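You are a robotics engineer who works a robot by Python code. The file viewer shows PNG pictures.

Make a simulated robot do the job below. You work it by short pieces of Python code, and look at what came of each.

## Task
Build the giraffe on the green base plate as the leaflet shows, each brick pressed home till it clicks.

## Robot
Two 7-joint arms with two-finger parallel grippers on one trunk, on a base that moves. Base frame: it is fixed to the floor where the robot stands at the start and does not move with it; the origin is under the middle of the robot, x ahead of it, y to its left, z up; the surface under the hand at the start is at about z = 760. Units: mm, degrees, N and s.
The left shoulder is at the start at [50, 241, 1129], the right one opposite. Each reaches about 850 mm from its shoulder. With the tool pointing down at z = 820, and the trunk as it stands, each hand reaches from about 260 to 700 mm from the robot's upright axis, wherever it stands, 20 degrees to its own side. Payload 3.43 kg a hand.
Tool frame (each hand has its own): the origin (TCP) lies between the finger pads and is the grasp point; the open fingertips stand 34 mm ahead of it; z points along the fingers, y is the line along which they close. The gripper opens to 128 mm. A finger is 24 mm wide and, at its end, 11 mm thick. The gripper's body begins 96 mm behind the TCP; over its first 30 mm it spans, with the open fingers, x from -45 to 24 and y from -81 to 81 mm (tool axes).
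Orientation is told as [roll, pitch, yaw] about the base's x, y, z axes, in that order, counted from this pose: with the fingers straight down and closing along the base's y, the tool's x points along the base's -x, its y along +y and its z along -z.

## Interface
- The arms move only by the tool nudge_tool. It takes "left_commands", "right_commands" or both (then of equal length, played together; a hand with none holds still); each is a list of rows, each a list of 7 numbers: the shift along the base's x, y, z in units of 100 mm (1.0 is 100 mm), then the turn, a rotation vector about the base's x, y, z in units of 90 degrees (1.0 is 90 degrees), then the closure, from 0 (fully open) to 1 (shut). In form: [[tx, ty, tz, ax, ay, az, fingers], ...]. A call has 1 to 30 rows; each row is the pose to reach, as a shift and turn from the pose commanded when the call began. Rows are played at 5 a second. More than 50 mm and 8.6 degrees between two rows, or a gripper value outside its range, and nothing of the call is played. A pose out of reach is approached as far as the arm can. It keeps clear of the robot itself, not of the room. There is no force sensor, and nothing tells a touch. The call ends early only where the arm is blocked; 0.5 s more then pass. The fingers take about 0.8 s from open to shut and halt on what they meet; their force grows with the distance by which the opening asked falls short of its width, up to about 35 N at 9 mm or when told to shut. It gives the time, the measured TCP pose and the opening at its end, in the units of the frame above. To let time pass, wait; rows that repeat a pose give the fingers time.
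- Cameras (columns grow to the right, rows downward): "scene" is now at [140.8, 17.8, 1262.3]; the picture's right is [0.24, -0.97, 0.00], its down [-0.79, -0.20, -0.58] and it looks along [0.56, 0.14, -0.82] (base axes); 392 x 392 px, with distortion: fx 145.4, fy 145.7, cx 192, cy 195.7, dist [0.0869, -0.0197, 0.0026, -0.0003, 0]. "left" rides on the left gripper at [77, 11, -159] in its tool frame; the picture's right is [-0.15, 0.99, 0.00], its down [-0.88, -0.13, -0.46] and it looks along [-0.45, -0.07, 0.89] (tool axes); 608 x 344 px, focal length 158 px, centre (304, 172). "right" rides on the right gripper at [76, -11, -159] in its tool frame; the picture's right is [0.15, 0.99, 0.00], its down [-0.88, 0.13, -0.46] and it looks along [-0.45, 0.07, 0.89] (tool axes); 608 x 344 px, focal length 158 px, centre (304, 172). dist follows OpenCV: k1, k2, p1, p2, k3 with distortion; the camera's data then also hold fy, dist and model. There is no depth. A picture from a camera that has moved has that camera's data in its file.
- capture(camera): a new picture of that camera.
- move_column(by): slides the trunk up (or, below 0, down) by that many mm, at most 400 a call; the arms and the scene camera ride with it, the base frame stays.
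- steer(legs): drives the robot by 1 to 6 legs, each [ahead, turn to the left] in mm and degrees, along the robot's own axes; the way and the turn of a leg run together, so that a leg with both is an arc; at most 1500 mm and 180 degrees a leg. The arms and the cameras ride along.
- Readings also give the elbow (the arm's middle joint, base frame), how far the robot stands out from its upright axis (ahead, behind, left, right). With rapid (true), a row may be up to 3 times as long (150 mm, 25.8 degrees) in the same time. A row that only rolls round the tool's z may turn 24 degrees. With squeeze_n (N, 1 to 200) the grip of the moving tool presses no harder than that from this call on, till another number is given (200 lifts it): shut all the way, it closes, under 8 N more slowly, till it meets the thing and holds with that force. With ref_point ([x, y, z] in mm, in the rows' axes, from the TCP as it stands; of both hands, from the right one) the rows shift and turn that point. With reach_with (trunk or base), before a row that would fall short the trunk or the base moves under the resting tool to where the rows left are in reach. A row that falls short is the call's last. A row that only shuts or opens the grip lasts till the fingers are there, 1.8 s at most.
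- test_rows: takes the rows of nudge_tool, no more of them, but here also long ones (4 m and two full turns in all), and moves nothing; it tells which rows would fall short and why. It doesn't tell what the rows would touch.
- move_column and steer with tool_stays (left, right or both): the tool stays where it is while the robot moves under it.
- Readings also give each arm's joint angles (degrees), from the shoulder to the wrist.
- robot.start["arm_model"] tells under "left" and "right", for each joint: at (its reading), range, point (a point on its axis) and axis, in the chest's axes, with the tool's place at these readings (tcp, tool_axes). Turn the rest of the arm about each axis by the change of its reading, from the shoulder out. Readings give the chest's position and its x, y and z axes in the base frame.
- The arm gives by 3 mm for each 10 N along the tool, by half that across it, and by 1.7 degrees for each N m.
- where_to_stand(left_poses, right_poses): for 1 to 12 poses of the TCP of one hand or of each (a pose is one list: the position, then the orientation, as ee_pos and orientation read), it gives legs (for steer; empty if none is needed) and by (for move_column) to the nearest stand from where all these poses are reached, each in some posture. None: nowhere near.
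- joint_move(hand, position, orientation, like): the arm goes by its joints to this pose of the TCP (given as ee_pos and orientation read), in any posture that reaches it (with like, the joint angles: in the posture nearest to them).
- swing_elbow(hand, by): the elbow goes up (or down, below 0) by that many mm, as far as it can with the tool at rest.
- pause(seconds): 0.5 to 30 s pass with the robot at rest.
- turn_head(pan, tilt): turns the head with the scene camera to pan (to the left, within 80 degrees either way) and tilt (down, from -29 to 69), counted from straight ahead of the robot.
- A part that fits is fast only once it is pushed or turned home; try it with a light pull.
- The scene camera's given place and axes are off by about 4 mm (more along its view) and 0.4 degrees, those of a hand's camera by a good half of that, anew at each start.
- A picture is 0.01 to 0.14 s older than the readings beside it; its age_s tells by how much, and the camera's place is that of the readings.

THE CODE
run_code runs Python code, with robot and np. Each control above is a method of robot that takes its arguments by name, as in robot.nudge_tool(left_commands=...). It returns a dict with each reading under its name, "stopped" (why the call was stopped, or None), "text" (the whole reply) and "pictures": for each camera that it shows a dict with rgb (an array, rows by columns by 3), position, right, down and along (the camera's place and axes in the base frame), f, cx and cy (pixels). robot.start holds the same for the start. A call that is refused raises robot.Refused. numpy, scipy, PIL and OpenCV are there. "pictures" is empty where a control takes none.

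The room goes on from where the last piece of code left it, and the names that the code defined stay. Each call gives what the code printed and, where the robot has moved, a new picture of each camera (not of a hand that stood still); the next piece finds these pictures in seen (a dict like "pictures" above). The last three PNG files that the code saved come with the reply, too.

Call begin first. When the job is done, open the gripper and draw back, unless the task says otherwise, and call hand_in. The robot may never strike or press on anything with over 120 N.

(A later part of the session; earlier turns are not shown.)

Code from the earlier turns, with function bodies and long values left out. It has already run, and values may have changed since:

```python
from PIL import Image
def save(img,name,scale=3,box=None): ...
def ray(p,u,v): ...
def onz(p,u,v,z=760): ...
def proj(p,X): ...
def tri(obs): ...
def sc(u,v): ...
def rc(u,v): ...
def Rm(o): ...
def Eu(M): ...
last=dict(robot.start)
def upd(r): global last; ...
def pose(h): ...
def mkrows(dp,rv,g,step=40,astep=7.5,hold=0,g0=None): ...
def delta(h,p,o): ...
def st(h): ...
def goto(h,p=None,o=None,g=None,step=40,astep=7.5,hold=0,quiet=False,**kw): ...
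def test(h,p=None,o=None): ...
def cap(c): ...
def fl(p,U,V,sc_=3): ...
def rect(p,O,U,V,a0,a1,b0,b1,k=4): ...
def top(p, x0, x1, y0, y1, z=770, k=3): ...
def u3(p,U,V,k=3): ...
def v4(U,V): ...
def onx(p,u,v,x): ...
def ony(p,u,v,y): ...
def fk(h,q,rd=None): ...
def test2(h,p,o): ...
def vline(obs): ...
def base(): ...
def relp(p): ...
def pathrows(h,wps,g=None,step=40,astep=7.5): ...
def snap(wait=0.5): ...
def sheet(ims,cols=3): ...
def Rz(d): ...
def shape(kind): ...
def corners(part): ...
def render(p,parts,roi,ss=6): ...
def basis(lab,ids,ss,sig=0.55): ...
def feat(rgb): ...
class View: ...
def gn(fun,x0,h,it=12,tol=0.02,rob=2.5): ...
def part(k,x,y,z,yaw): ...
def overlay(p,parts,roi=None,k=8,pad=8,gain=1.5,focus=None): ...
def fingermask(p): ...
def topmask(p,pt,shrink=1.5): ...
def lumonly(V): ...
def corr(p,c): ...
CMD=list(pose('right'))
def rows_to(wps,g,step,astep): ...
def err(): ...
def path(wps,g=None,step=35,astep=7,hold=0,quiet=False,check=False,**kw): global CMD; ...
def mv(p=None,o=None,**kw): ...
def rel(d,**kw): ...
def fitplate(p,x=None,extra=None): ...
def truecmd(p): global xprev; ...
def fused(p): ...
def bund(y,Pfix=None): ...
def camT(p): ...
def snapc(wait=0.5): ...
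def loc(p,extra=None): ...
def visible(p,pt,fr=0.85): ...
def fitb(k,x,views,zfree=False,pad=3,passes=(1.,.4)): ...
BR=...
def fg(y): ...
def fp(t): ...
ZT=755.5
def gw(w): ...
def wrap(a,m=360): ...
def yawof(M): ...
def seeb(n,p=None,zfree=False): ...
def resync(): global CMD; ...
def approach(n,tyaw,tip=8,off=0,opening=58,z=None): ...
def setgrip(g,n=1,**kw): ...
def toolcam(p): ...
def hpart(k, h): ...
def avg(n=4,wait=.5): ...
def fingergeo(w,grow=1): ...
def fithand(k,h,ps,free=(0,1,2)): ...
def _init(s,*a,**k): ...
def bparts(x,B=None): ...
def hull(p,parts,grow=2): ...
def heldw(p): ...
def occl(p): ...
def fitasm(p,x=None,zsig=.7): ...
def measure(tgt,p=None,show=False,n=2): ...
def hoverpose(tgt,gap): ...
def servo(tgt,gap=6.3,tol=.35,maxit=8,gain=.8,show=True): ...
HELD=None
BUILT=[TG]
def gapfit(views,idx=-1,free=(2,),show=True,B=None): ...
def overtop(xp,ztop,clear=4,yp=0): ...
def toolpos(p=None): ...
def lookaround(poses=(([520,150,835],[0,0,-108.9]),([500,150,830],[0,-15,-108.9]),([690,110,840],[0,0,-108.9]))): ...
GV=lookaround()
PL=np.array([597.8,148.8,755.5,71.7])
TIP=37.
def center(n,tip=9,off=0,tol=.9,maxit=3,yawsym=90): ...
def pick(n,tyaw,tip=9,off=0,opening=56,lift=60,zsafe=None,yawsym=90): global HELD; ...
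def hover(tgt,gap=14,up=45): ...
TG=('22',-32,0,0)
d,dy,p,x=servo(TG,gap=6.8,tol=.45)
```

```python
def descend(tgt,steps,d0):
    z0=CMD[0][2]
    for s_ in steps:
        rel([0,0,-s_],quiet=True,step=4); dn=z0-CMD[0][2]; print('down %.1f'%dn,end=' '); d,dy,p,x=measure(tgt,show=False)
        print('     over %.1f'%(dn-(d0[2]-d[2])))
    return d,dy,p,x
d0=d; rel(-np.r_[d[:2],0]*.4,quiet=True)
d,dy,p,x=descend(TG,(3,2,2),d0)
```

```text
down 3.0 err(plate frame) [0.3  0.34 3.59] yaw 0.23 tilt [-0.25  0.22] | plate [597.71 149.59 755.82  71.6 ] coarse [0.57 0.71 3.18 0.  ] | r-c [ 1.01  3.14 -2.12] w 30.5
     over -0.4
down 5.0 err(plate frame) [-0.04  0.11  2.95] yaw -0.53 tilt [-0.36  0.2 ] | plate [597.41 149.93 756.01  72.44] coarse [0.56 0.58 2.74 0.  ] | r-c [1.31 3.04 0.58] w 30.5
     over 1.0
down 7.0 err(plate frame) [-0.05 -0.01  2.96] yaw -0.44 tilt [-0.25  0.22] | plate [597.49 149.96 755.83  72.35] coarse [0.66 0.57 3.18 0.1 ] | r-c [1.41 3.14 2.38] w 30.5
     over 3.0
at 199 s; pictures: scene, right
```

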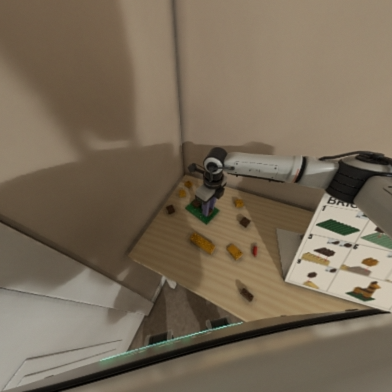

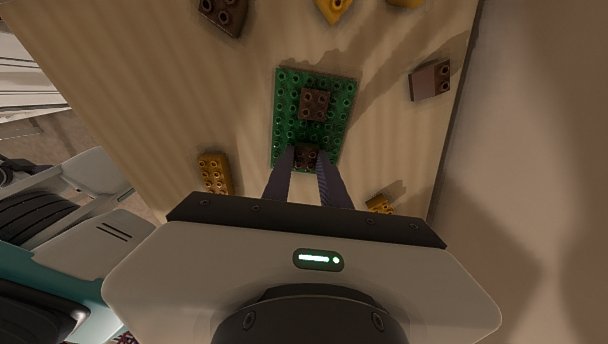

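```python
d0=d+[0,0,3]-[0,0,0]
d,dy,p,x=descend(TG,(2,2,2,2,2),d)
print(fithand('22',HELD[1],[p],(0,1))[0])
```

```text
down 2.0 err(plate frame) [ 0.05 -0.    3.17] yaw -0.44 tilt [-0.19  0.19] | plate [597.07 149.84 756.04  72.33] coarse [0.67 0.6  3.13 0.11] | r-c [1.41 3.14 4.18] w 30.5
     over 2.2
down 4.0 err(plate frame) [-0.05 -0.03  2.43] yaw -0.46 tilt [-0.18  0.21] | plate [596.66 149.82 755.55  72.35] coarse [0.67 0.57 3.18 0.09] | r-c [0.71 2.84 4.38] w 30.5
     over 3.5
down 6.0 err(plate frame) [0.01 0.11 0.06] yaw -0.50 tilt [-0.23  0.19] | plate [597.35 150.1  756.04  72.38] coarse [0.64 0.61 3.3  0.07] | r-c [1.51 2.74 4.88] w 30.5
     over 3.1
down 8.0 err(plate frame) [0.01 0.11 0.07] yaw -0.51 tilt [-0.23  0.19] | plate [597.4  150.14 756.03  72.39] coarse [0.55 0.6  3.12 0.04] | r-c [1.61 2.74 6.88] w 30.5
     over 5.1
down 10.0 err(plate frame) [-0.01  0.06 -0.03] yaw -0.46 tilt [-0.23  0.19] | plate [597.4  150.22 756.12  72.34] coarse [0.53 0.57 3.04 0.07] | r-c [1.61 2.84 8.88] w 30.5
     over 7.0
[ 0.01  0.61 46.84  0.    0.    0.  ]
at 203 s; pictures: scene, right
```

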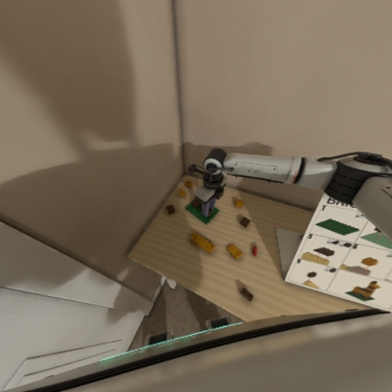

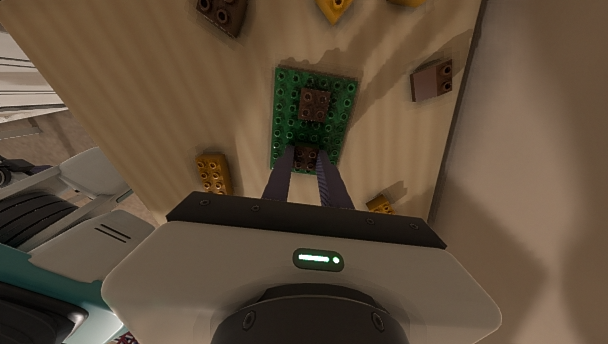

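```python
def release(over,tgt,x,w=58,up=45):
    global HELD,PL
    rel([0,0,over-.7],step=5,quiet=True); setgrip(gw(w),1,quiet=True); rel([0,0,up],step=15,quiet=True)
    HELD=None; BUILT.append(tgt); PL=np.array([x[0],x[1],ZT,x[3]])
release(10,TG,x)
def tiltM(yaw,tilt): return Rz(yaw)@Rm([0,-tilt,0])
def tiltpose(xy,yaw,tilt,tip=10.5,z=0):
    M=tiltM(yaw,tilt); return np.array([xy[0],xy[1],ZT+tip+z])-M[:,2]*TIP,M
mv([560,140,900],[0,0,-20])
for n,yaw,tilt in [('o3',36,35),('o2',71,35),('o2',64,35),('bs',13.5,30),('b3',48.75,30)]:
    c,M=tiltpose(BR[n][1],yaw,tilt)
    rows,_,_=rows_to([(c+[0,0,50],M),(c,M)],.5,35,7)
    print(n,yaw,robot.test_rows(right_commands=rows)['text'][:300])
```

```text
cmd [560. 140. 900.] [  0.   0. -20.] read-cmd [1.7 2.4 0.3] [ 0.06 -0.13  0.5 ] w 58.3 t 208.9
o3 36 every row is in reach
o2 71 right hand would fall short: row 15, 16 (row 15: joint 7 at its end (1 is at the shoulder); short by 17.0 mm and 0.0 degrees; another posture of the arm reaches the last pose; with reach_with the robot looks for a place from which the rows are in reach)
o2 64 every row is in reach
bs 13.5 every row is in reach
b3 48.75 every row is in reach
at 209 s; pictures: scene, right
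```

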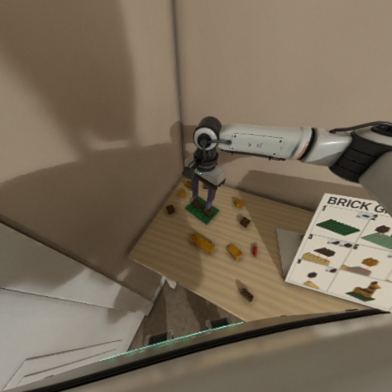

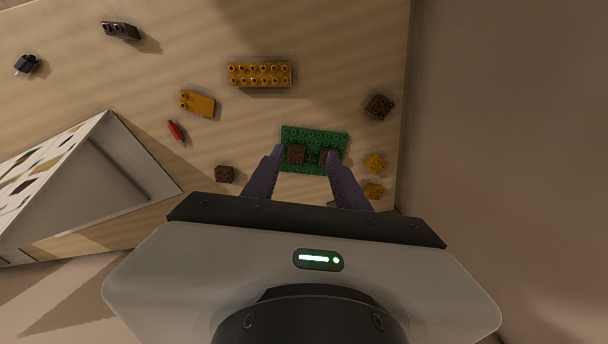

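```python
def footprint(c,M):
    X=np.array([[a,b,z] for a in(-45,24) for b in(-81,81) for z in(-96,-150)]+[[95,b,z] for b in(-30,8) for z in(-140,-180)]+[[a,b,-236] for a in(-55,55) for b in(-55,55)],float)@M.T+c
    return X.max(0),X.min(0)
def tcenter(n,yaw,tilt,z,tol=1.5,maxit=3):
    for i in range(maxit):
        p,x,tp,tM,e=seeb(n); BR[n]=(BR[n][0],x)
        c,M=tiltpose(x,yaw,tilt,z=z); d=c-tp; print(n,x,round(e,2),'d',d)
        if np.abs(d).max()<tol: break
        if d[2]<-10: path([(CMD[0]+[d[0],d[1],-2],None),(CMD[0]+d,None)],step=12,quiet=True)
        else: rel(d*.85,quiet=True)
    return p,x
n,yaw,tilt='o3',36,35
c,M=tiltpose(BR[n][1],yaw,tilt); print(footprint(c,M))
mv(c+[-15,-20,60],M,g=gw(54),check=True)
mv(c+[0,0,35]-err()[0],M,step=15)
p,x,tp,tM,e=seeb(n); print(x,tp,footprint(tp,tM))
Image.fromarray(overlay(p,[part('22',*x)],pad=60,k=6)).save('a.png')
```

```text
(array([ 657.86,  316.64, 1021.18]), array([446.69, 111.26, 856.5 ]))
cmd [609.98 241.81 856.31] [ -0. -35.  36.] read-cmd [ 3.52  2.79 -0.41] [-0.32 -0.11  0.17] w 54.2 t 211.5
cmd [621.46 259.01 831.72] [ -0. -35.  36.] read-cmd [ 2.84  0.59 -3.22] [-0.44  0.05  0.07] w 54.2 t 212.4
[647.2  276.71 755.5   35.33] [623.32 260.11 828.84] (array([ 656.46,  315.13, 1054.05]), array([445.31, 109.82, 889.42]))
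at 213 s; pictures: scene, right, a.png
```

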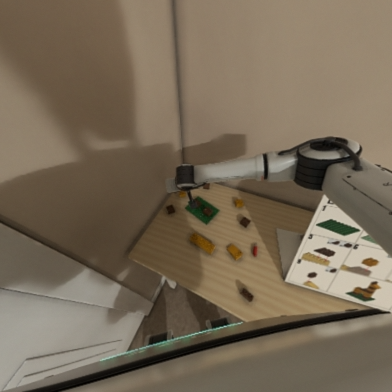

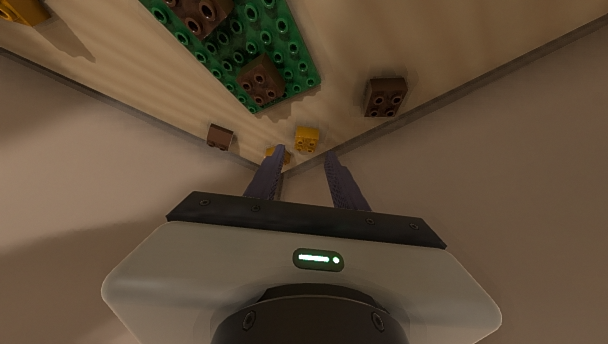

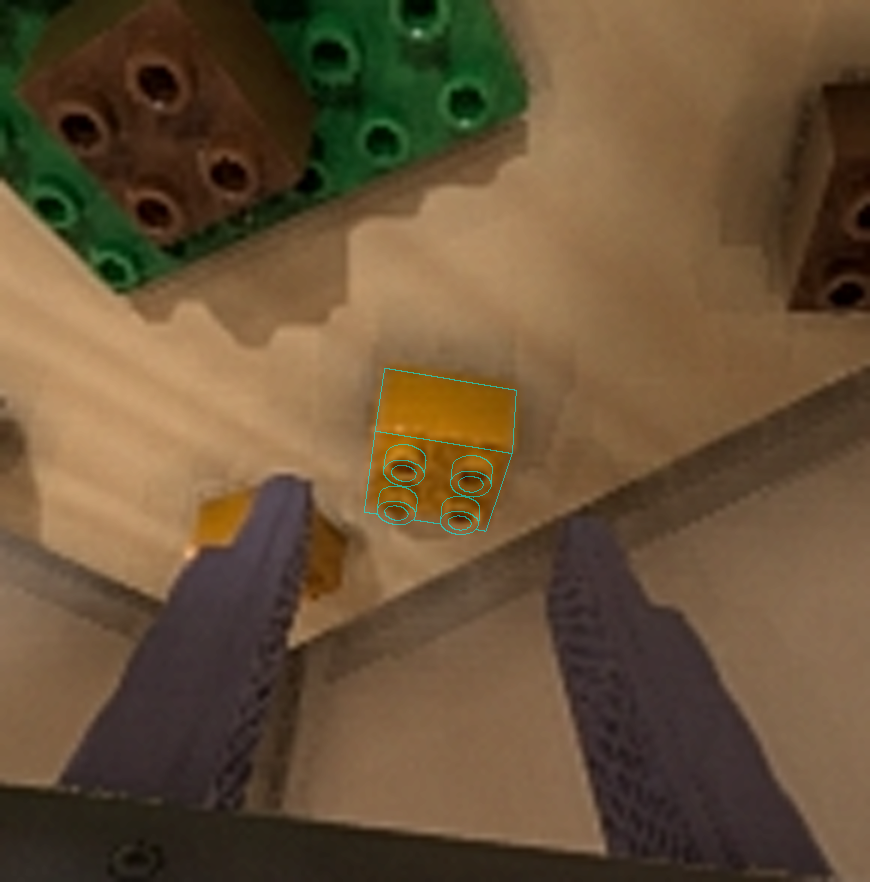

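```python
x=np.array([643.5,275,ZT,35.5]); c,M=tiltpose(x,yaw,tilt,z=1)
path([(CMD[0]+(c-tp)*[1,1,0]+[0,0,-3],M),(CMD[0]+(c-tp),M)],step=10)
p=snapc(); Image.fromarray(overlay(p,[],focus=[part('22',*x)],pad=40,k=6)).save('a.png')
setgrip(1,2); zgr=pose('right')[0][2]
path([(CMD[0]+[-3,-5,20],None),(CMD[0]+[-15,-25,70],None)],step=15)
p=snapc(); save(p['rgb'],'b.png',6,(240,110,380,200)); print(zgr)
```

```text
cmd [624.47 261.43 800.19] [ -0. -35.  36.] read-cmd [ 2.83  1.07 -2.59] [-0.19 -0.02  0.19] w 54.2 t 214.1
cmd [624.47 261.43 800.19] [ -0. -35.  36.] read-cmd [ 3.13  0.97 -2.29] [-0.19 -0.02  0.19] w 30.8 t 215.7
cmd [609.47 236.43 870.19] [ -0. -35.  36.] read-cmd [ 4.33  2.57 -1.69] [-0.19 -0.02  0.19] w 30.8 t 217.3
797.9
at 218 s; pictures: scene, right, a.png, b.png
```

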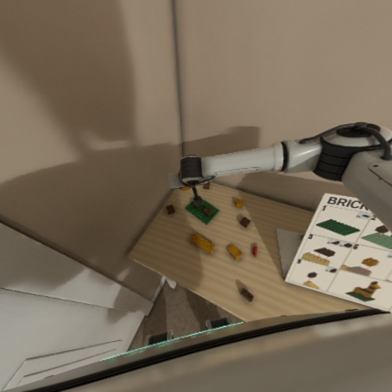

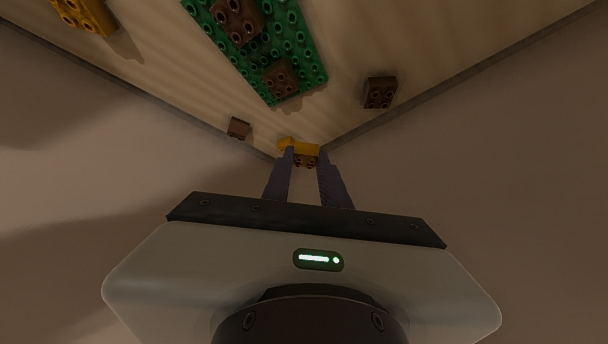

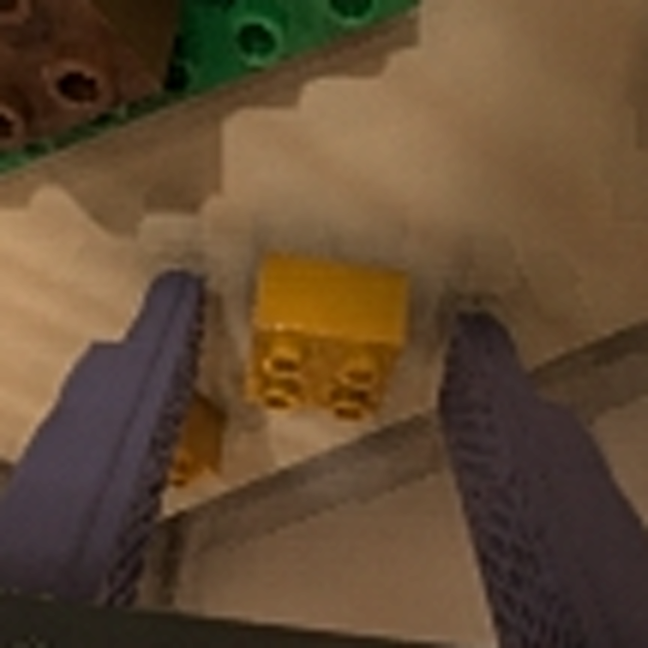

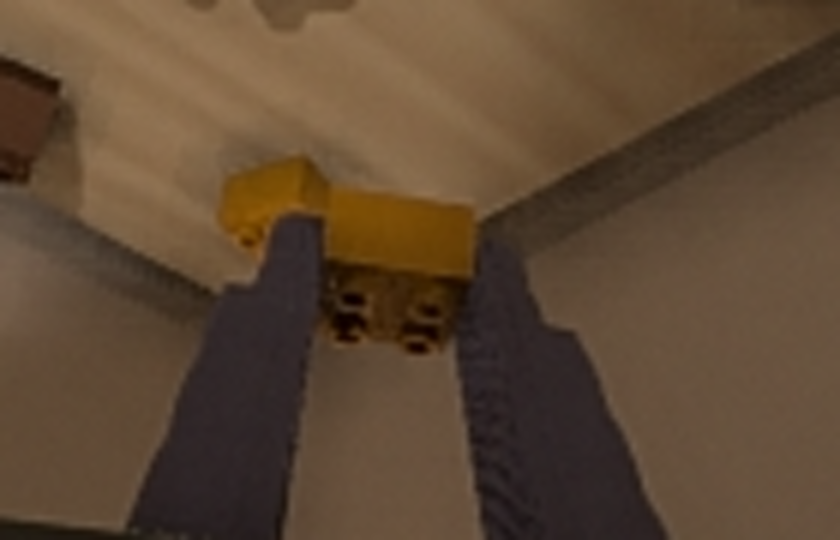

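```python
def putdown(n,xy,yaw,tilt,zgr,byaw):
    c,M=tiltpose(xy,yaw,tilt); c[2]=zgr
    mv([c[0],c[1],CMD[0][2]],M,check=True,quiet=True)
    mv(c+[0,0,15]-err()[0],M,check=True,quiet=True,step=20); upd(robot.pause(seconds=.5))
    mv(c+[0,0,-.8]-err()[0],M,step=5)
    setgrip(gw(56),1,quiet=True); rel([0,0,70],step=20,quiet=True)
    BR[n]=(BR[n][0],np.array([xy[0],xy[1],ZT,byaw]))
    p,x,tp,tM,e=seeb(n); BR[n]=(BR[n][0],x); print(n,x,e)
    return overlay(p,[part(BR[n][0],*x)],pad=20,k=8)
Image.fromarray(putdown('o3',(465,210),10,35,zgr,10)).save('a.png')
n,yaw,tilt='o2',65,35
c,M=tiltpose(BR[n][1],yaw,tilt); print(footprint(c,M))
mv(c+[-25,-25,70],M,g=gw(56),check=True)
mv(c+[0,0,35]-err()[0],M,step=15,check=True)
p,x,tp,tM,e=seeb(n); print(x,tp,footprint(tp,tM))
Image.fromarray(overlay(p,[part('22',*x)],pad=60,k=6)).save('b.png')
```

```text
cmd [443.7  204.44 799.89] [  0. -35.  10.] read-cmd [ 1.3   3.26 -1.09] [-0.02  0.1   0.  ] w 30.8 t 221.9
o3 [465.29 211.16 755.5    9.56] 0.19067935260268082
(array([ 769.43,  271.47, 1021.18]), array([577.62,  66.98, 856.5 ]))
cmd [678.71 228.74 866.31] [  0. -35.  65.] read-cmd [ 1.79  2.36 -1.61] [-0.16 -0.11  0.19] w 55.5 t 226.7
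cmd [701.93 251.37 832.92] [  0. -35.  65.] read-cmd [ 0.57  3.83 -1.12] [-0.18  0.08  0.4 ] w 55.5 t 227.9
[712.8  277.25 755.5  -17.87] [702.86 254.84 831.93] (array([ 768.76,  272.55, 1057.18]), array([577.35,  68.53, 892.58]))
at 228 s; pictures: scene, right, a.png, b.png
```

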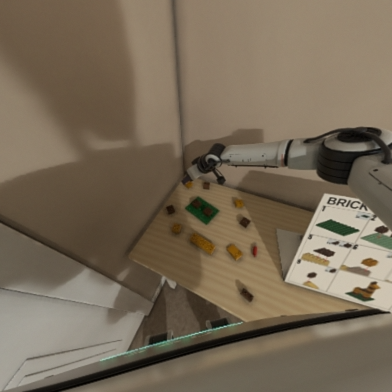

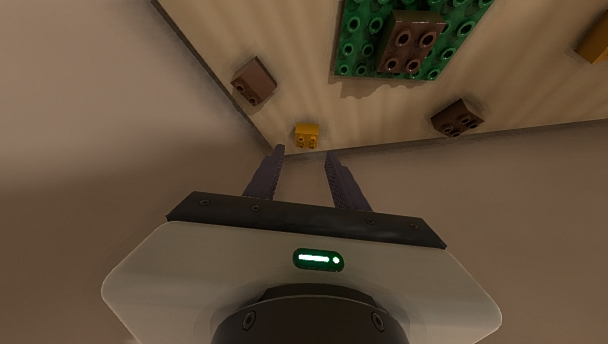

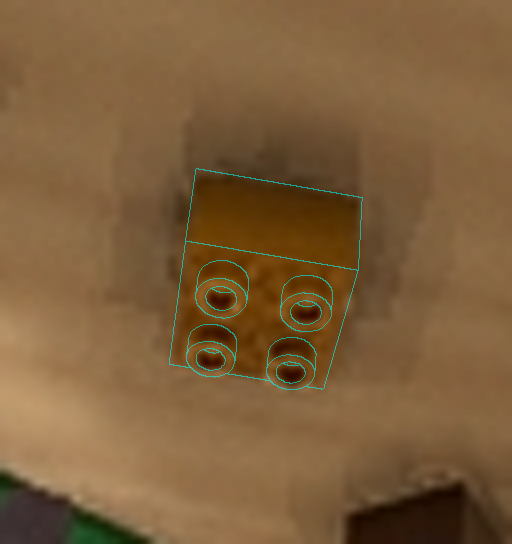

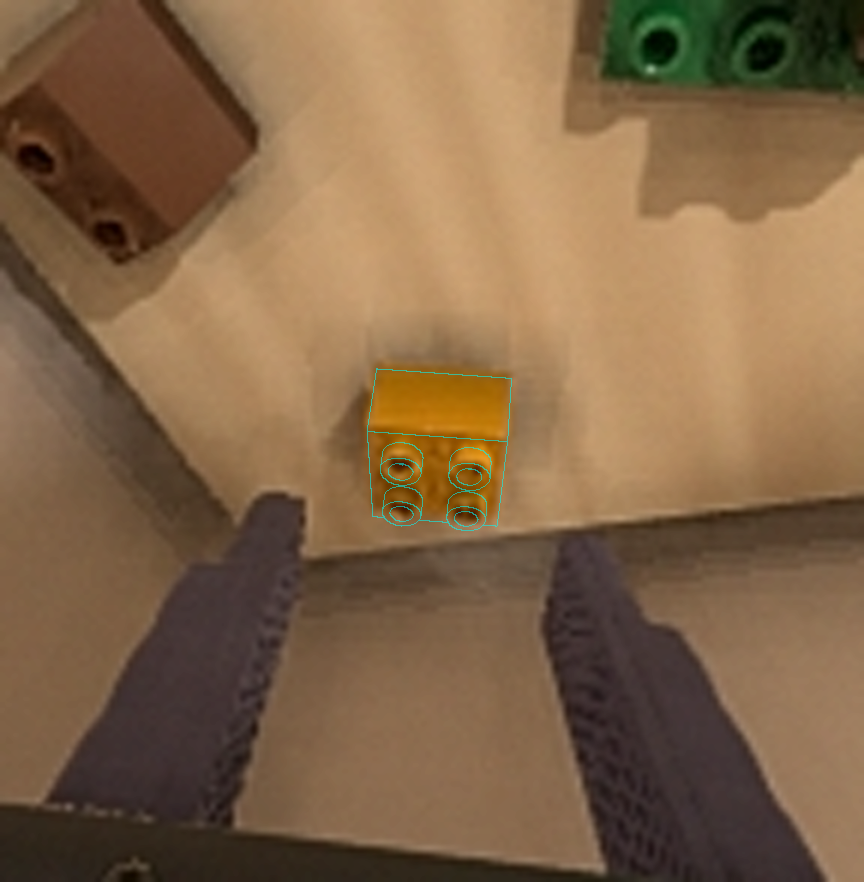

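```python
st('right')
def tgrab(x,yaw,tilt,tp,z=1):
    c,M=tiltpose(x,yaw,tilt,z=z)
    path([(CMD[0]+(c-tp)*[1,1,0]+[0,0,-3],M),(CMD[0]+(c-tp),M)],step=10,check=True)
    setgrip(1,2); zgr=pose('right')[0][2]
    b=M[:,0]*[1,1,0]; b/=np.linalg.norm(b)
    path([(CMD[0]+b*4+[0,0,20],None),(CMD[0]+b*25+[0,0,80],None)],step=15)
    return zgr
zgr=tgrab([712.3,275.5],yaw,tilt,tp)
assert 28<last['right_grip_width']<37
Image.fromarray(putdown('o2',(390,215),20,35,zgr,20)).save('a.png')
n,yaw,tilt='bs',13.5,30
c,M=tiltpose(BR[n][1],yaw,tilt); print(footprint(c,M))
mv(c+[-25,-5,80],M,g=gw(56),check=True)
mv(c+[0,0,35]-err()[0],M,step=15,check=True)
p,x,tp,tM,e=seeb(n); print(x,tp,footprint(tp,tM))
Image.fromarray(overlay(p,[part('s2',*x)],pad=60,k=6)).save('b.png')
```

```text
right [702.5, 254.9, 832.0] [-0.1, -34.9, 65.4] w 55.5 q [83.6, 22.8, -109.9, 66.4, -99.6, 33.6, -158.8] elb [569.3, -135.5, 1141.8] t 228.4
cmd [702.4  252.8  798.29] [  0. -35.  65.] read-cmd [ 1.7   3.7  -1.49] [-0.13 -0.03  0.34] w 55.5 t 229.8
cmd [702.4  252.8  798.29] [  0. -35.  65.] read-cmd [ 1.8   3.5  -1.59] [-0.13 -0.03  0.34] w 30.7 t 230.9
cmd [691.84 230.14 878.29] [  0. -35.  65.] read-cmd [ 1.76  3.36 -0.29] [-0.13 -0.03  0.34] w 30.7 t 232.8
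cmd [371.67 204.12 797.89] [ -0. -35.  20.] read-cmd [-0.47  1.98 -1.19] [-0.03  0.09  0.1 ] w 30.7 t 238.1
o2 [389.13 213.68 755.5   19.58] 0.19802332691470145
(array([ 734.29,  254.6 , 1029.92]), array([550.26,  76.83, 869.18]))
cmd [699.16 172.95 878.04] [ -0.  -30.   13.5] read-cmd [-0.26  3.75 -0.64] [-0.36  0.01  0.3 ] w 55.6 t 243.1
cmd [724.42 174.2  833.69] [ -0.  -30.   13.5] read-cmd [ 2.18  2.   -1.79] [-0.36  0.01  0.3 ] w 55.6 t 244.4
[743.93 182.85 755.5  194.17] [726.7  176.56 831.21] (array([ 737.26,  253.78, 1063.57]), array([552.83,  75.88, 901.98]))
at 245 s; pictures: scene, right, a.png, b.png
```

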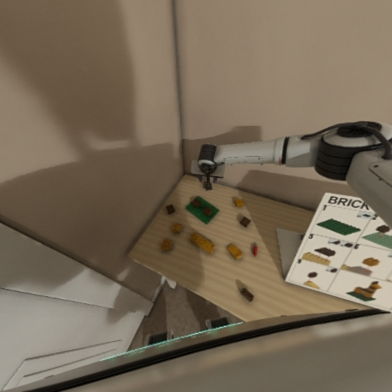

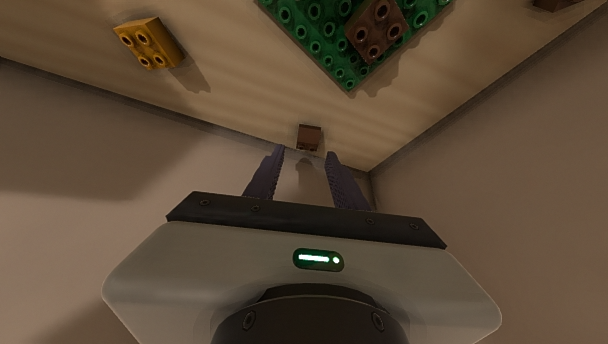

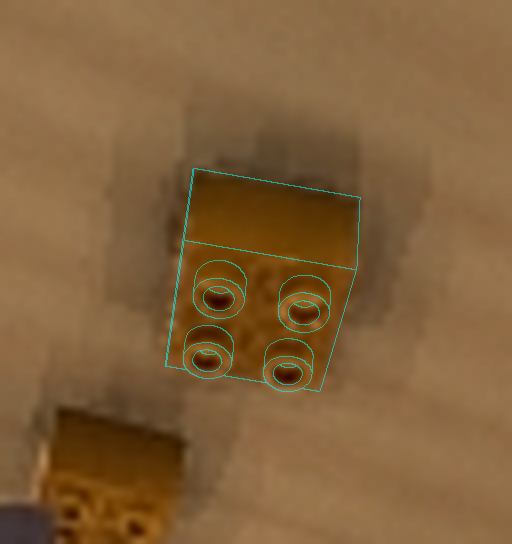

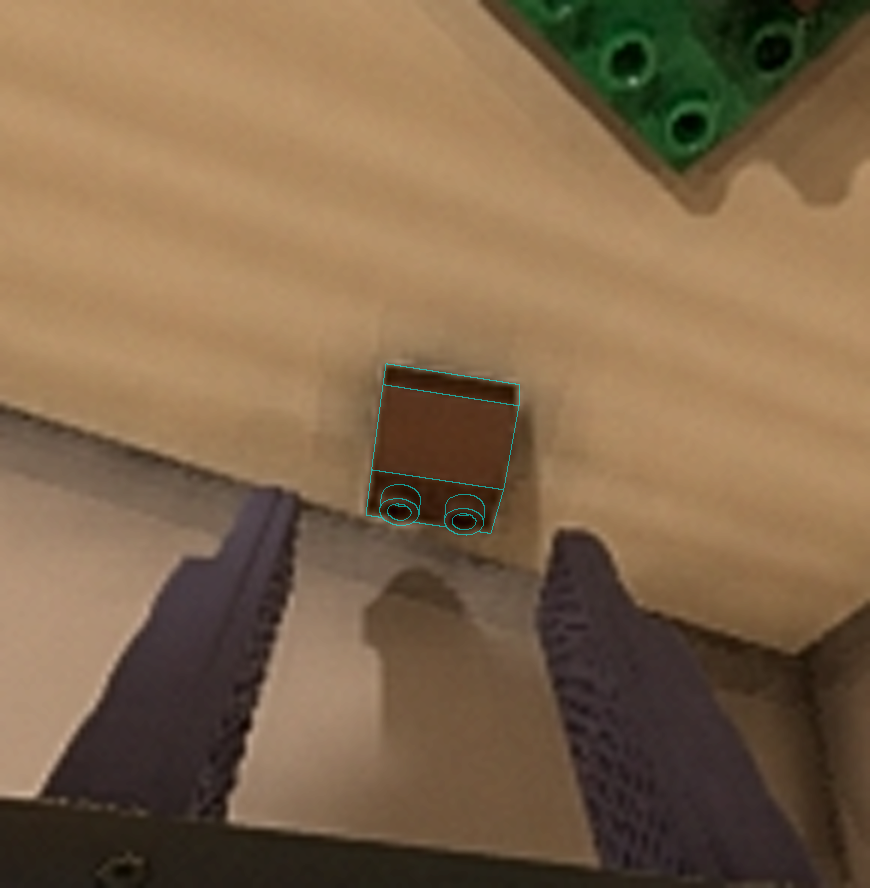

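```python
zgr=tgrab([745,183],yaw,tilt,tp,z=0.5)
assert 28<last['right_grip_width']<37
Image.fromarray(putdown('bs',(385,130),13.5,30,zgr,193.5)).save('a.png')
n,yaw,tilt='b3',48.75,32
c,M=tiltpose(BR[n][1],yaw,tilt); print(footprint(c,M))
mv(c+[-15,-20,70],M,g=gw(54),check=True)
mv(c+[0,0,35]-err()[0],M,step=15,check=True)
p,x,tp,tM,e=seeb(n); print(x,tp,footprint(tp,tM))
Image.fromarray(overlay(p,[part('22',*x)],pad=60,k=6)).save('b.png')
```

```text
cmd [724.73 176.32 801.02] [ -0.  -30.   13.5] read-cmd [ 1.87  1.38 -2.32] [-0.36  0.01  0.3 ] w 55.6 t 246.0
cmd [724.73 176.32 801.02] [ -0.  -30.   13.5] read-cmd [ 2.27  1.28 -2.82] [-0.36  0.01  0.3 ] w 30.9 t 247.0
cmd [700.42 170.48 881.02] [ -0.  -30.   13.5] read-cmd [ 2.28  3.42 -1.42] [-0.44 -0.01  0.25] w 30.9 t 248.9
cmd [365.03 124.64 798.62] [ -0.  -30.   13.5] read-cmd [2.77 1.66 1.18] [-0.31 -0.18  0.3 ] w 30.9 t 254.0
bs [383.79 130.88 755.5  194.21] 0.1812593692808025
(array([ 573.18,  309.1 , 1026.66]), array([366.1 ,  99.89, 865.76]))
cmd [505.67 245.25 867.38] [ -0.   -32.    48.75] read-cmd [-1.47  1.95 -0.48] [-0.3  -0.19  0.04] w 53.8 t 258.9
cmd [522.13 263.3  832.86] [ -0.   -32.    48.75] read-cmd [-0.03  2.9  -1.96] [-0.3  -0.19  0.04] w 53.8 t 260.6
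[535.84 282.77 755.5   49.98] [522.49 266.15 830.96] (array([ 574.93,  310.35, 1060.64]), array([367.79, 101.43, 899.48]))
at 261 s; pictures: scene, right, a.png, b.png
```

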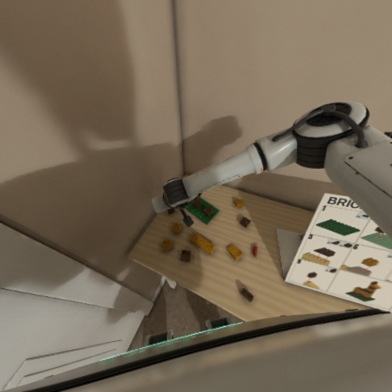

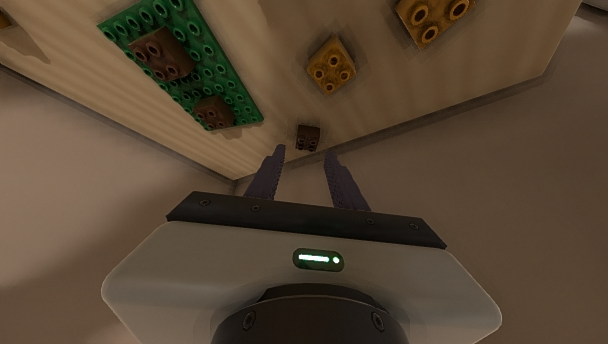

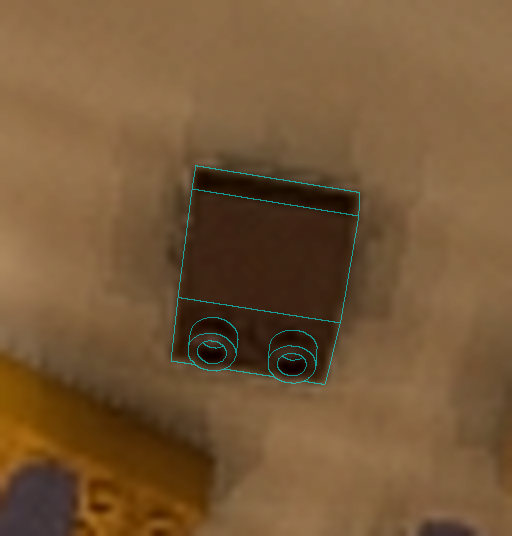

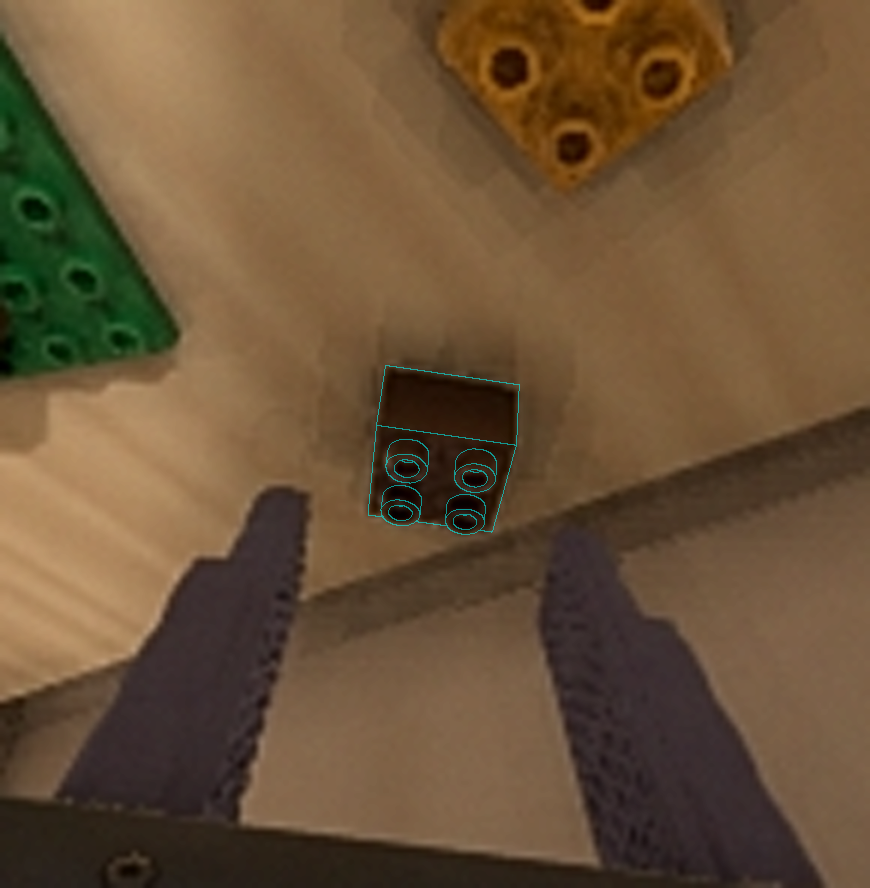

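```python
zgr=tgrab([535,281.8],yaw,tilt,tp,z=1)
assert 28<last['right_grip_width']<37
Image.fromarray(putdown('b3',(545,18),-15,32,zgr,-15)).save('a.png')
mv([500,130,880],[0,0,-40],check=True)
ph=pick('o3',-80.4,tip=7,zsafe=870)
```

```text
cmd [521.72 264.21 800.27] [ -0.   -32.    48.75] read-cmd [ 1.58  1.99 -1.57] [-0.3  -0.19  0.04] w 53.8 t 262.3
cmd [521.72 264.21 800.27] [ -0.   -32.    48.75] read-cmd [ 1.48  1.99 -1.67] [-0.3  -0.19  0.04] w 30.7 t 263.4
cmd [505.23 245.41 880.27] [ -0.   -32.    48.75] read-cmd [ 2.47  1.59 -2.07] [-0.3  -0.19  0.04] w 30.7 t 265.2
cmd [525.48  23.42 798.57] [  0. -32. -15.] read-cmd [ 0.42  1.08 -0.07] [-0.27 -0.03  0.24] w 30.7 t 270.7
b3 [546.53  20.78 755.5  -14.47] 0.19744654526181757
cmd [500. 130. 880.] [  0.   0. -40.] read-cmd [ 3.1  1.1 -0.6] [-0.01  0.14  0.1 ] w 55.8 t 274.9
o3 brick [464.09 210.43 755.5    8.96] e 0.245 d [ -5.47  -1.16 -34.05] dyaw -0.94
o3 brick [463.64 210.4  755.5    7.56] e 0.323 d [ 2.04 -2.12 -0.19] dyaw -1.36
o3 brick [462.72 210.04 755.5    9.86] e 0.335 d [1.4  0.4  0.29] dyaw 0.98
o3 brick [462.99 211.02 755.5    9.43] e 0.319 d [-0.52 -0.08  0.86] dyaw 0.57
cmd [462.59 208.62 800.54] [  0.     0.   -81.34] read-cmd [ 1.21  2.08 -1.94] [-0.02  0.1   0.24] w 30.9 t 283.0
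tz [np.float64(798.6358670933578), np.float64(798.5360999932061)] held [-0.66  0.42 43.09  0.    0.    0.  ] 0.254 w 30.9
at 285 s; pictures: scene, right, a.png, h.png
```

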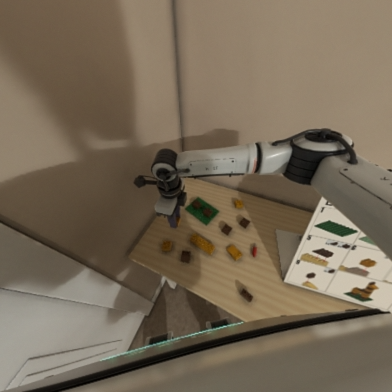

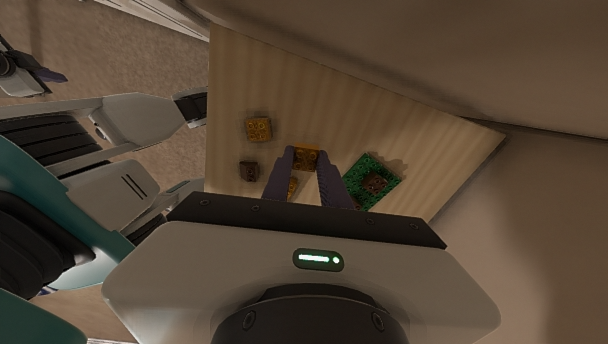

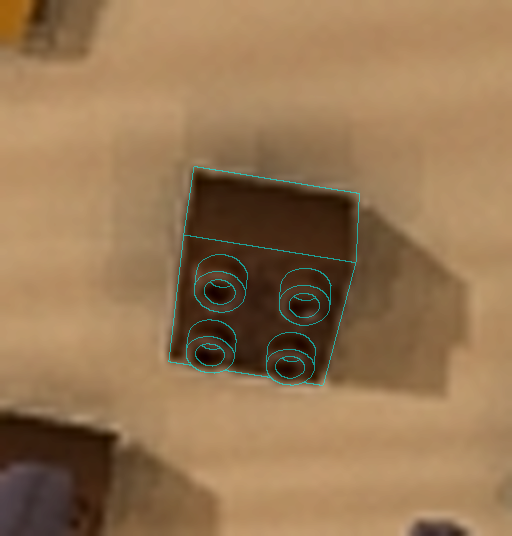

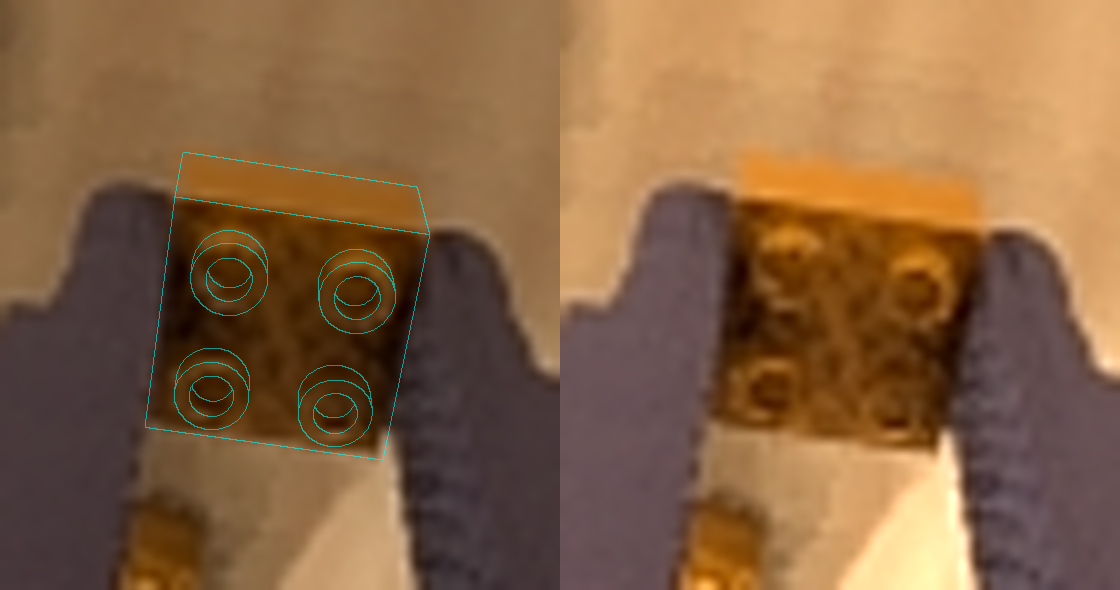

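```python
def hoverpose(tgt,gap):
    M=Rm([0,0,PL[3]-180-.5]); T=bparts(PL,[tgt])[0]
    return T['t']+[0,0,gap]-M@np.array(HELD[1][:3]),M
def servo(tgt,gap=6.8,tol=.5,maxit=7):
    hist=[]
    for i in range(maxit):
        d,dy,p,x=measure(tgt); dz=gap-d[2]
        if abs(dz)<2.5: hist.append(CMD[0][:2]-d[:2])
        aim=np.mean(hist,0) if hist else CMD[0][:2]-d[:2]
        if np.abs(d[:2]).max()<tol and abs(dz)<1.2 and abs(dy)<.5: break
        if i==maxit-1: print('not converged'); break
        mv(np.r_[aim,CMD[0][2]+dz*(.9 if abs(dz)>2 else .5)],Rz(-dy if abs(dy)>.3 else 0)@CMD[1],quiet=True,step=8)
    global AIM; AIM=aim
    return d,dy,p,x
HELD[1][5]=-.5
TG=('22',32,1,0)
hover(TG)
d,dy,p,x=measure(TG,show=True); print(fithand('22',HELD[1],[p],(0,1)))
```

```text
cmd [606.6  182.55 839.37] [   0.      0.   -108.16] read-cmd [ 0.5   1.55 -4.17] [ 0.44 -0.25  0.46] w 30.9 t 288.7
err(plate frame) [ 3.75  0.95 12.29] yaw 0.31 tilt [-0.55  0.11] | plate [597.7  149.73 754.62  72.45] coarse [1.7  2.66 5.23 0.4 ] | r-c [ 0.7   1.45 -3.87] w 30.9
(array([-0.36,  0.32, 43.09,  0.  ,  0.  , -0.5 ]), np.float64(0.5147379249889716))
at 289 s; pictures: scene, right, a.png
```

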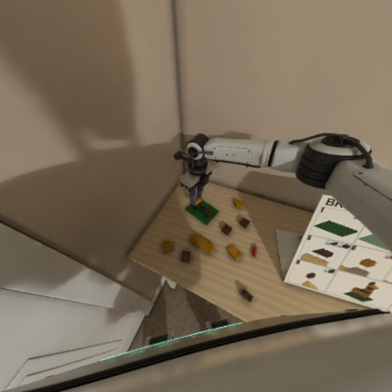

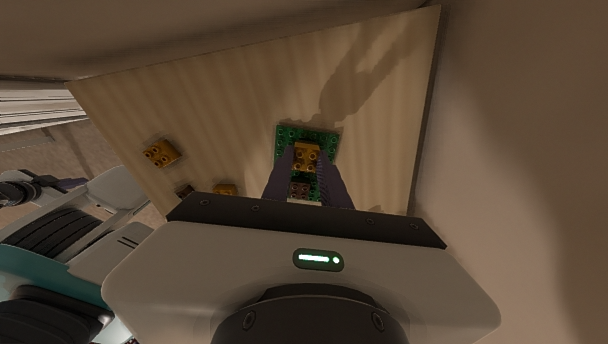

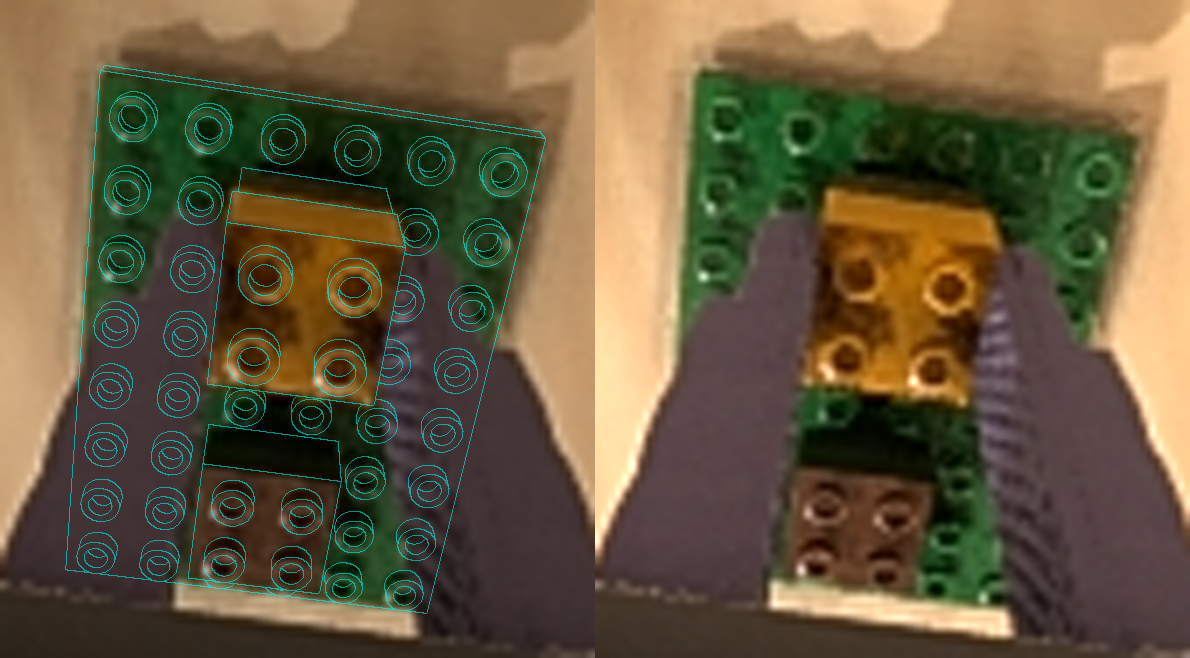

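```python
def fitasm(p,x=None,wz=.6):
    x=np.array(PL if x is None else x,float); z0=x[2]+.5; m0=occl(p)
    A=lambda x:[part('plate',*x)]+bparts(x)
    f3=lambda y:[y[0],y[1],z0,y[2]]
    V=View(p,A(x),mask=m0,pad=6)
    y,e=gn(lambda y:V.res(A(f3(y))),x[[0,1,3]],[.7,.7,.5]); x=np.array(f3(y)); x0=x.copy()
    inner=~topmask(p,part('plate',*x))
    if BUILT: inner|=hull(p,bparts(x),2)
    V=lumonly(View(p,A(x),mask=m0|~inner,pad=2))
    y,e=gn(lambda y:V.res(A(f3(y))),x[[0,1,3]],[.3,.3,.3]); xa=np.array(f3(y))
    xb,e=gn(lambda x:V.res(A(x)),xa,[.3,.3,.8,.3])
    if abs(xb[2]-z0)>3: xb=xa
    return wz*xa+(1-wz)*xb,x0
HELD[1][0]=-.4; HELD[1][1]=.35
d,dy,p,x=servo(TG)
```

```text
err(plate frame) [ 3.51  0.96 11.32] yaw 0.35 tilt [-0.55  0.12] | plate [597.83 150.22 755.69  72.4 ] coarse [ 0.11  0.2   0.31 -0.18] | r-c [ 0.8   1.45 -3.77] w 30.9
err(plate frame) [ 0.31 -0.47  7.45] yaw -0.24 tilt [-0.12 -0.35] | plate [596.85 150.05 755.77  72.47] coarse [ 0.33  0.41  0.23 -0.16] | r-c [ 0.44  1.99 -3.21] w 30.9
err(plate frame) [ 0.28 -0.27  7.29] yaw -0.24 tilt [-0.12 -0.35] | plate [596.96 150.12 756.    72.47] coarse [ 0.21  0.3   0.   -0.24] | r-c [ 0.88  2.24 -2.78] w 30.9
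at 292 s; pictures: scene, right
```

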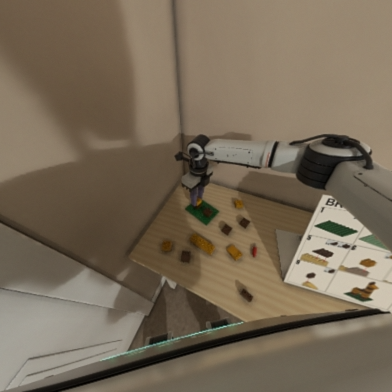

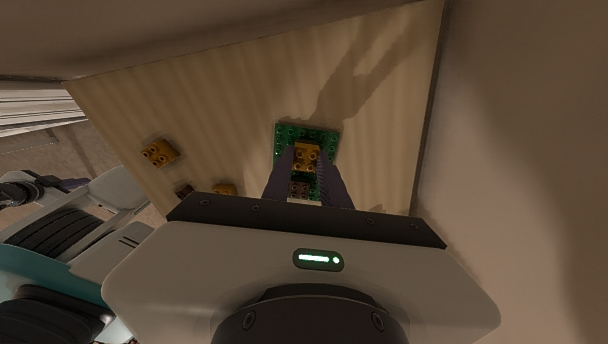

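```python
def place(tgt,d,press=10.5):
    # lower till about 2 mm of overtravel past the 3 mm rest, then press if engaged
    mv(np.r_[AIM,CMD[0][2]],quiet=True)
    z00=CMD[0][2]-d[2]   # command at which the gap would be 0
    def go(zc):
        mv([CMD[0][0],CMD[0][1],z00+zc],quiet=True,step=3); print('cmd gap %.1f'%zc,end=' '); return measure(tgt)
    for zc in (4.2,2.2,.5): d,dy,p,x=go(zc)
    if d[2]>4.1 or np.abs(d[:2]).max()>.8:
        print('NOT ENGAGED'); return None,d,p,x,z00
    for zc in np.arange(-2,-press-.1,-(press-2)/4): d,dy,p,x=go(zc)
    over=d[2]+press; print('over',over)
    return over,d,p,x,z00
over,d,p,x,z00=place(TG,d)
```

```text
cmd gap 4.2 err(plate frame) [1.21 1.06 4.39] yaw -0.06 tilt [-0.14 -0.26] | plate [597.47 150.68 756.47  72.23] coarse [ 0.06 -0.2  -0.47 -0.1 ] | r-c [ 0.85  3.84 -1.79] w 30.9
cmd gap 2.2 err(plate frame) [0.73 0.53 4.11] yaw -0.12 tilt [-0.13 -0.2 ] | plate [597.47 150.35 756.54  72.32] coarse [-0.02 -0.19 -0.54 -0.1 ] | r-c [ 1.25  3.24 -0.29] w 30.9
cmd gap 0.5 err(plate frame) [0.76 0.54 4.14] yaw -0.12 tilt [-0.09 -0.07] | plate [597.74 150.24 756.5   72.33] coarse [-0.09 -0.02 -0.5  -0.21] | r-c [1.45 3.14 1.41] w 30.9
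NOT ENGAGED
at 296 s; pictures: scene, right
```

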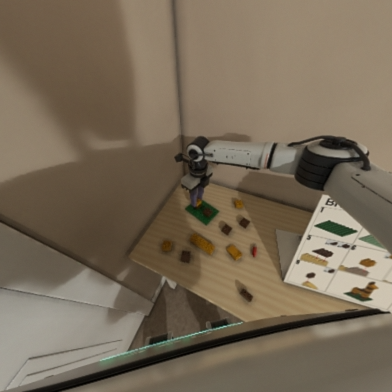

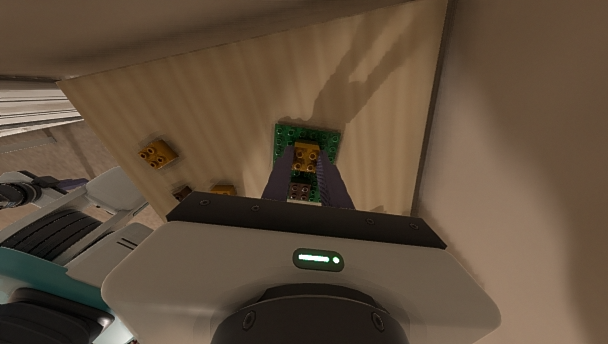

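```python
mv([CMD[0][0]-d[0],CMD[0][1]-d[1],z00+2.2],quiet=True); d,dy,p,x=measure(TG)
mv([CMD[0][0]-d[0],CMD[0][1]-d[1],z00+1.5],quiet=True); d,dy,p,x=measure(TG,show=True)
```

```text
err(plate frame) [0.89 0.52 4.29] yaw -0.09 tilt [-0.24 -0.22] | plate [597.95 150.06 756.36  72.37] coarse [-0.02  0.12 -0.36 -0.21] | r-c [ 1.27  3.82 -0.19] w 30.9
err(plate frame) [0.61 0.54 3.79] yaw 0.01 tilt [-0.22 -0.21] | plate [597.05 149.62 756.41  72.28] coarse [ 0.12  0.12 -0.41 -0.24] | r-c [-0.76  3.63 -0.19] w 30.9
at 298 s; pictures: scene, a.png
```

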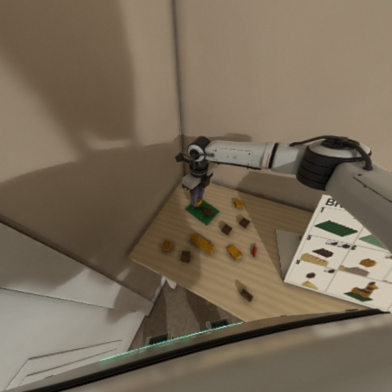

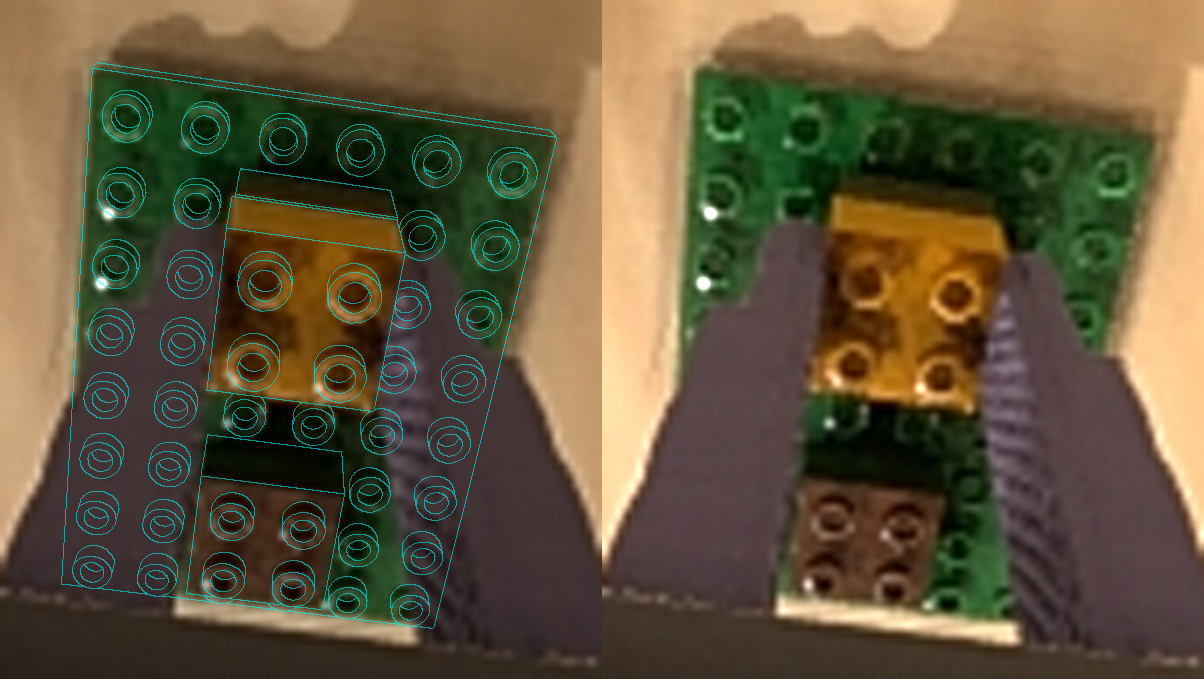

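```python
mv([CMD[0][0],CMD[0][1],z00+7],quiet=True); d,dy,p,x=measure(TG)
PL=np.array([x[0],x[1],ZT,x[3]])
for i in range(4):
    mv([CMD[0][0]-d[0]*.6,CMD[0][1]-d[1]*.6,CMD[0][2]-(d[2]-5.5)*.7],quiet=True); d,dy,p,x=measure(TG)
    if np.abs(d[:2]).max()<.35: break
z00=CMD[0][2]-d[2]
for zc in (3.5,2,.5):
    mv([CMD[0][0],CMD[0][1],z00+zc],quiet=True); print(zc,end=' '); d,dy,p,x=measure(TG)
```

```text
err(plate frame) [-1.6   1.25  8.83] yaw -0.13 tilt [-0.12 -0.25] | plate [598.04 149.42 756.    72.33] coarse [ 0.21  0.47  0.   -0.16] | r-c [ 0.04  1.73 -1.19] w 30.9
err(plate frame) [0.23 0.63 6.73] yaw -0.01 tilt [-0.17 -0.21] | plate [598.09 149.46 756.18  72.24] coarse [ 0.03  0.11 -0.18 -0.18] | r-c [-0.37  2.84 -0.56] w 30.9
err(plate frame) [-0.23 -0.71  5.36] yaw -0.13 tilt [-0.11 -0.22] | plate [597.49 150.15 756.08  72.37] coarse [ 0.05  0.01 -0.08 -0.26] | r-c [ 0.11  3.38 -1.2 ] w 30.9
err(plate frame) [-0.46  0.6   4.94] yaw -0.08 tilt [-0.18 -0.25] | plate [597.98 150.1  756.    72.28] coarse [ 0.14  0.09  0.   -0.2 ] | r-c [-0.22  2.72 -1.6 ] w 30.9
err(plate frame) [ 0.33 -0.43  6.1 ] yaw -0.04 tilt [-0.14 -0.18] | plate [597.44 149.31 756.26  72.21] coarse [ 0.1   0.2  -0.26 -0.2 ] | r-c [ 0.06  2.67 -1.6 ] w 30.9
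3.5 err(plate frame) [ 0.35 -0.64  3.99] yaw -0.08 tilt [-0.07 -0.17] | plate [597.07 149.15 756.52  72.29] coarse [-0.01 -0.12 -0.52 -0.28] | r-c [-0.14  2.27 -0.69] w 30.9
2 err(plate frame) [ 0.71 -1.06  3.49] yaw -0.11 tilt [-0.03 -0.2 ] | plate [597.76 149.19 756.19  72.31] coarse [ 0.1   0.15 -0.19 -0.26] | r-c [0.86 2.57 0.61] w 30.9
0.5 err(plate frame) [ 0.73 -1.11  3.44] yaw -0.17 tilt [-0.03 -0.17] | plate [597.67 149.26 756.18  72.37] coarse [ 0.13  0.18 -0.18 -0.2 ] | r-c [0.86 2.67 2.01] w 30.9
at 306 s; pictures: scene
```

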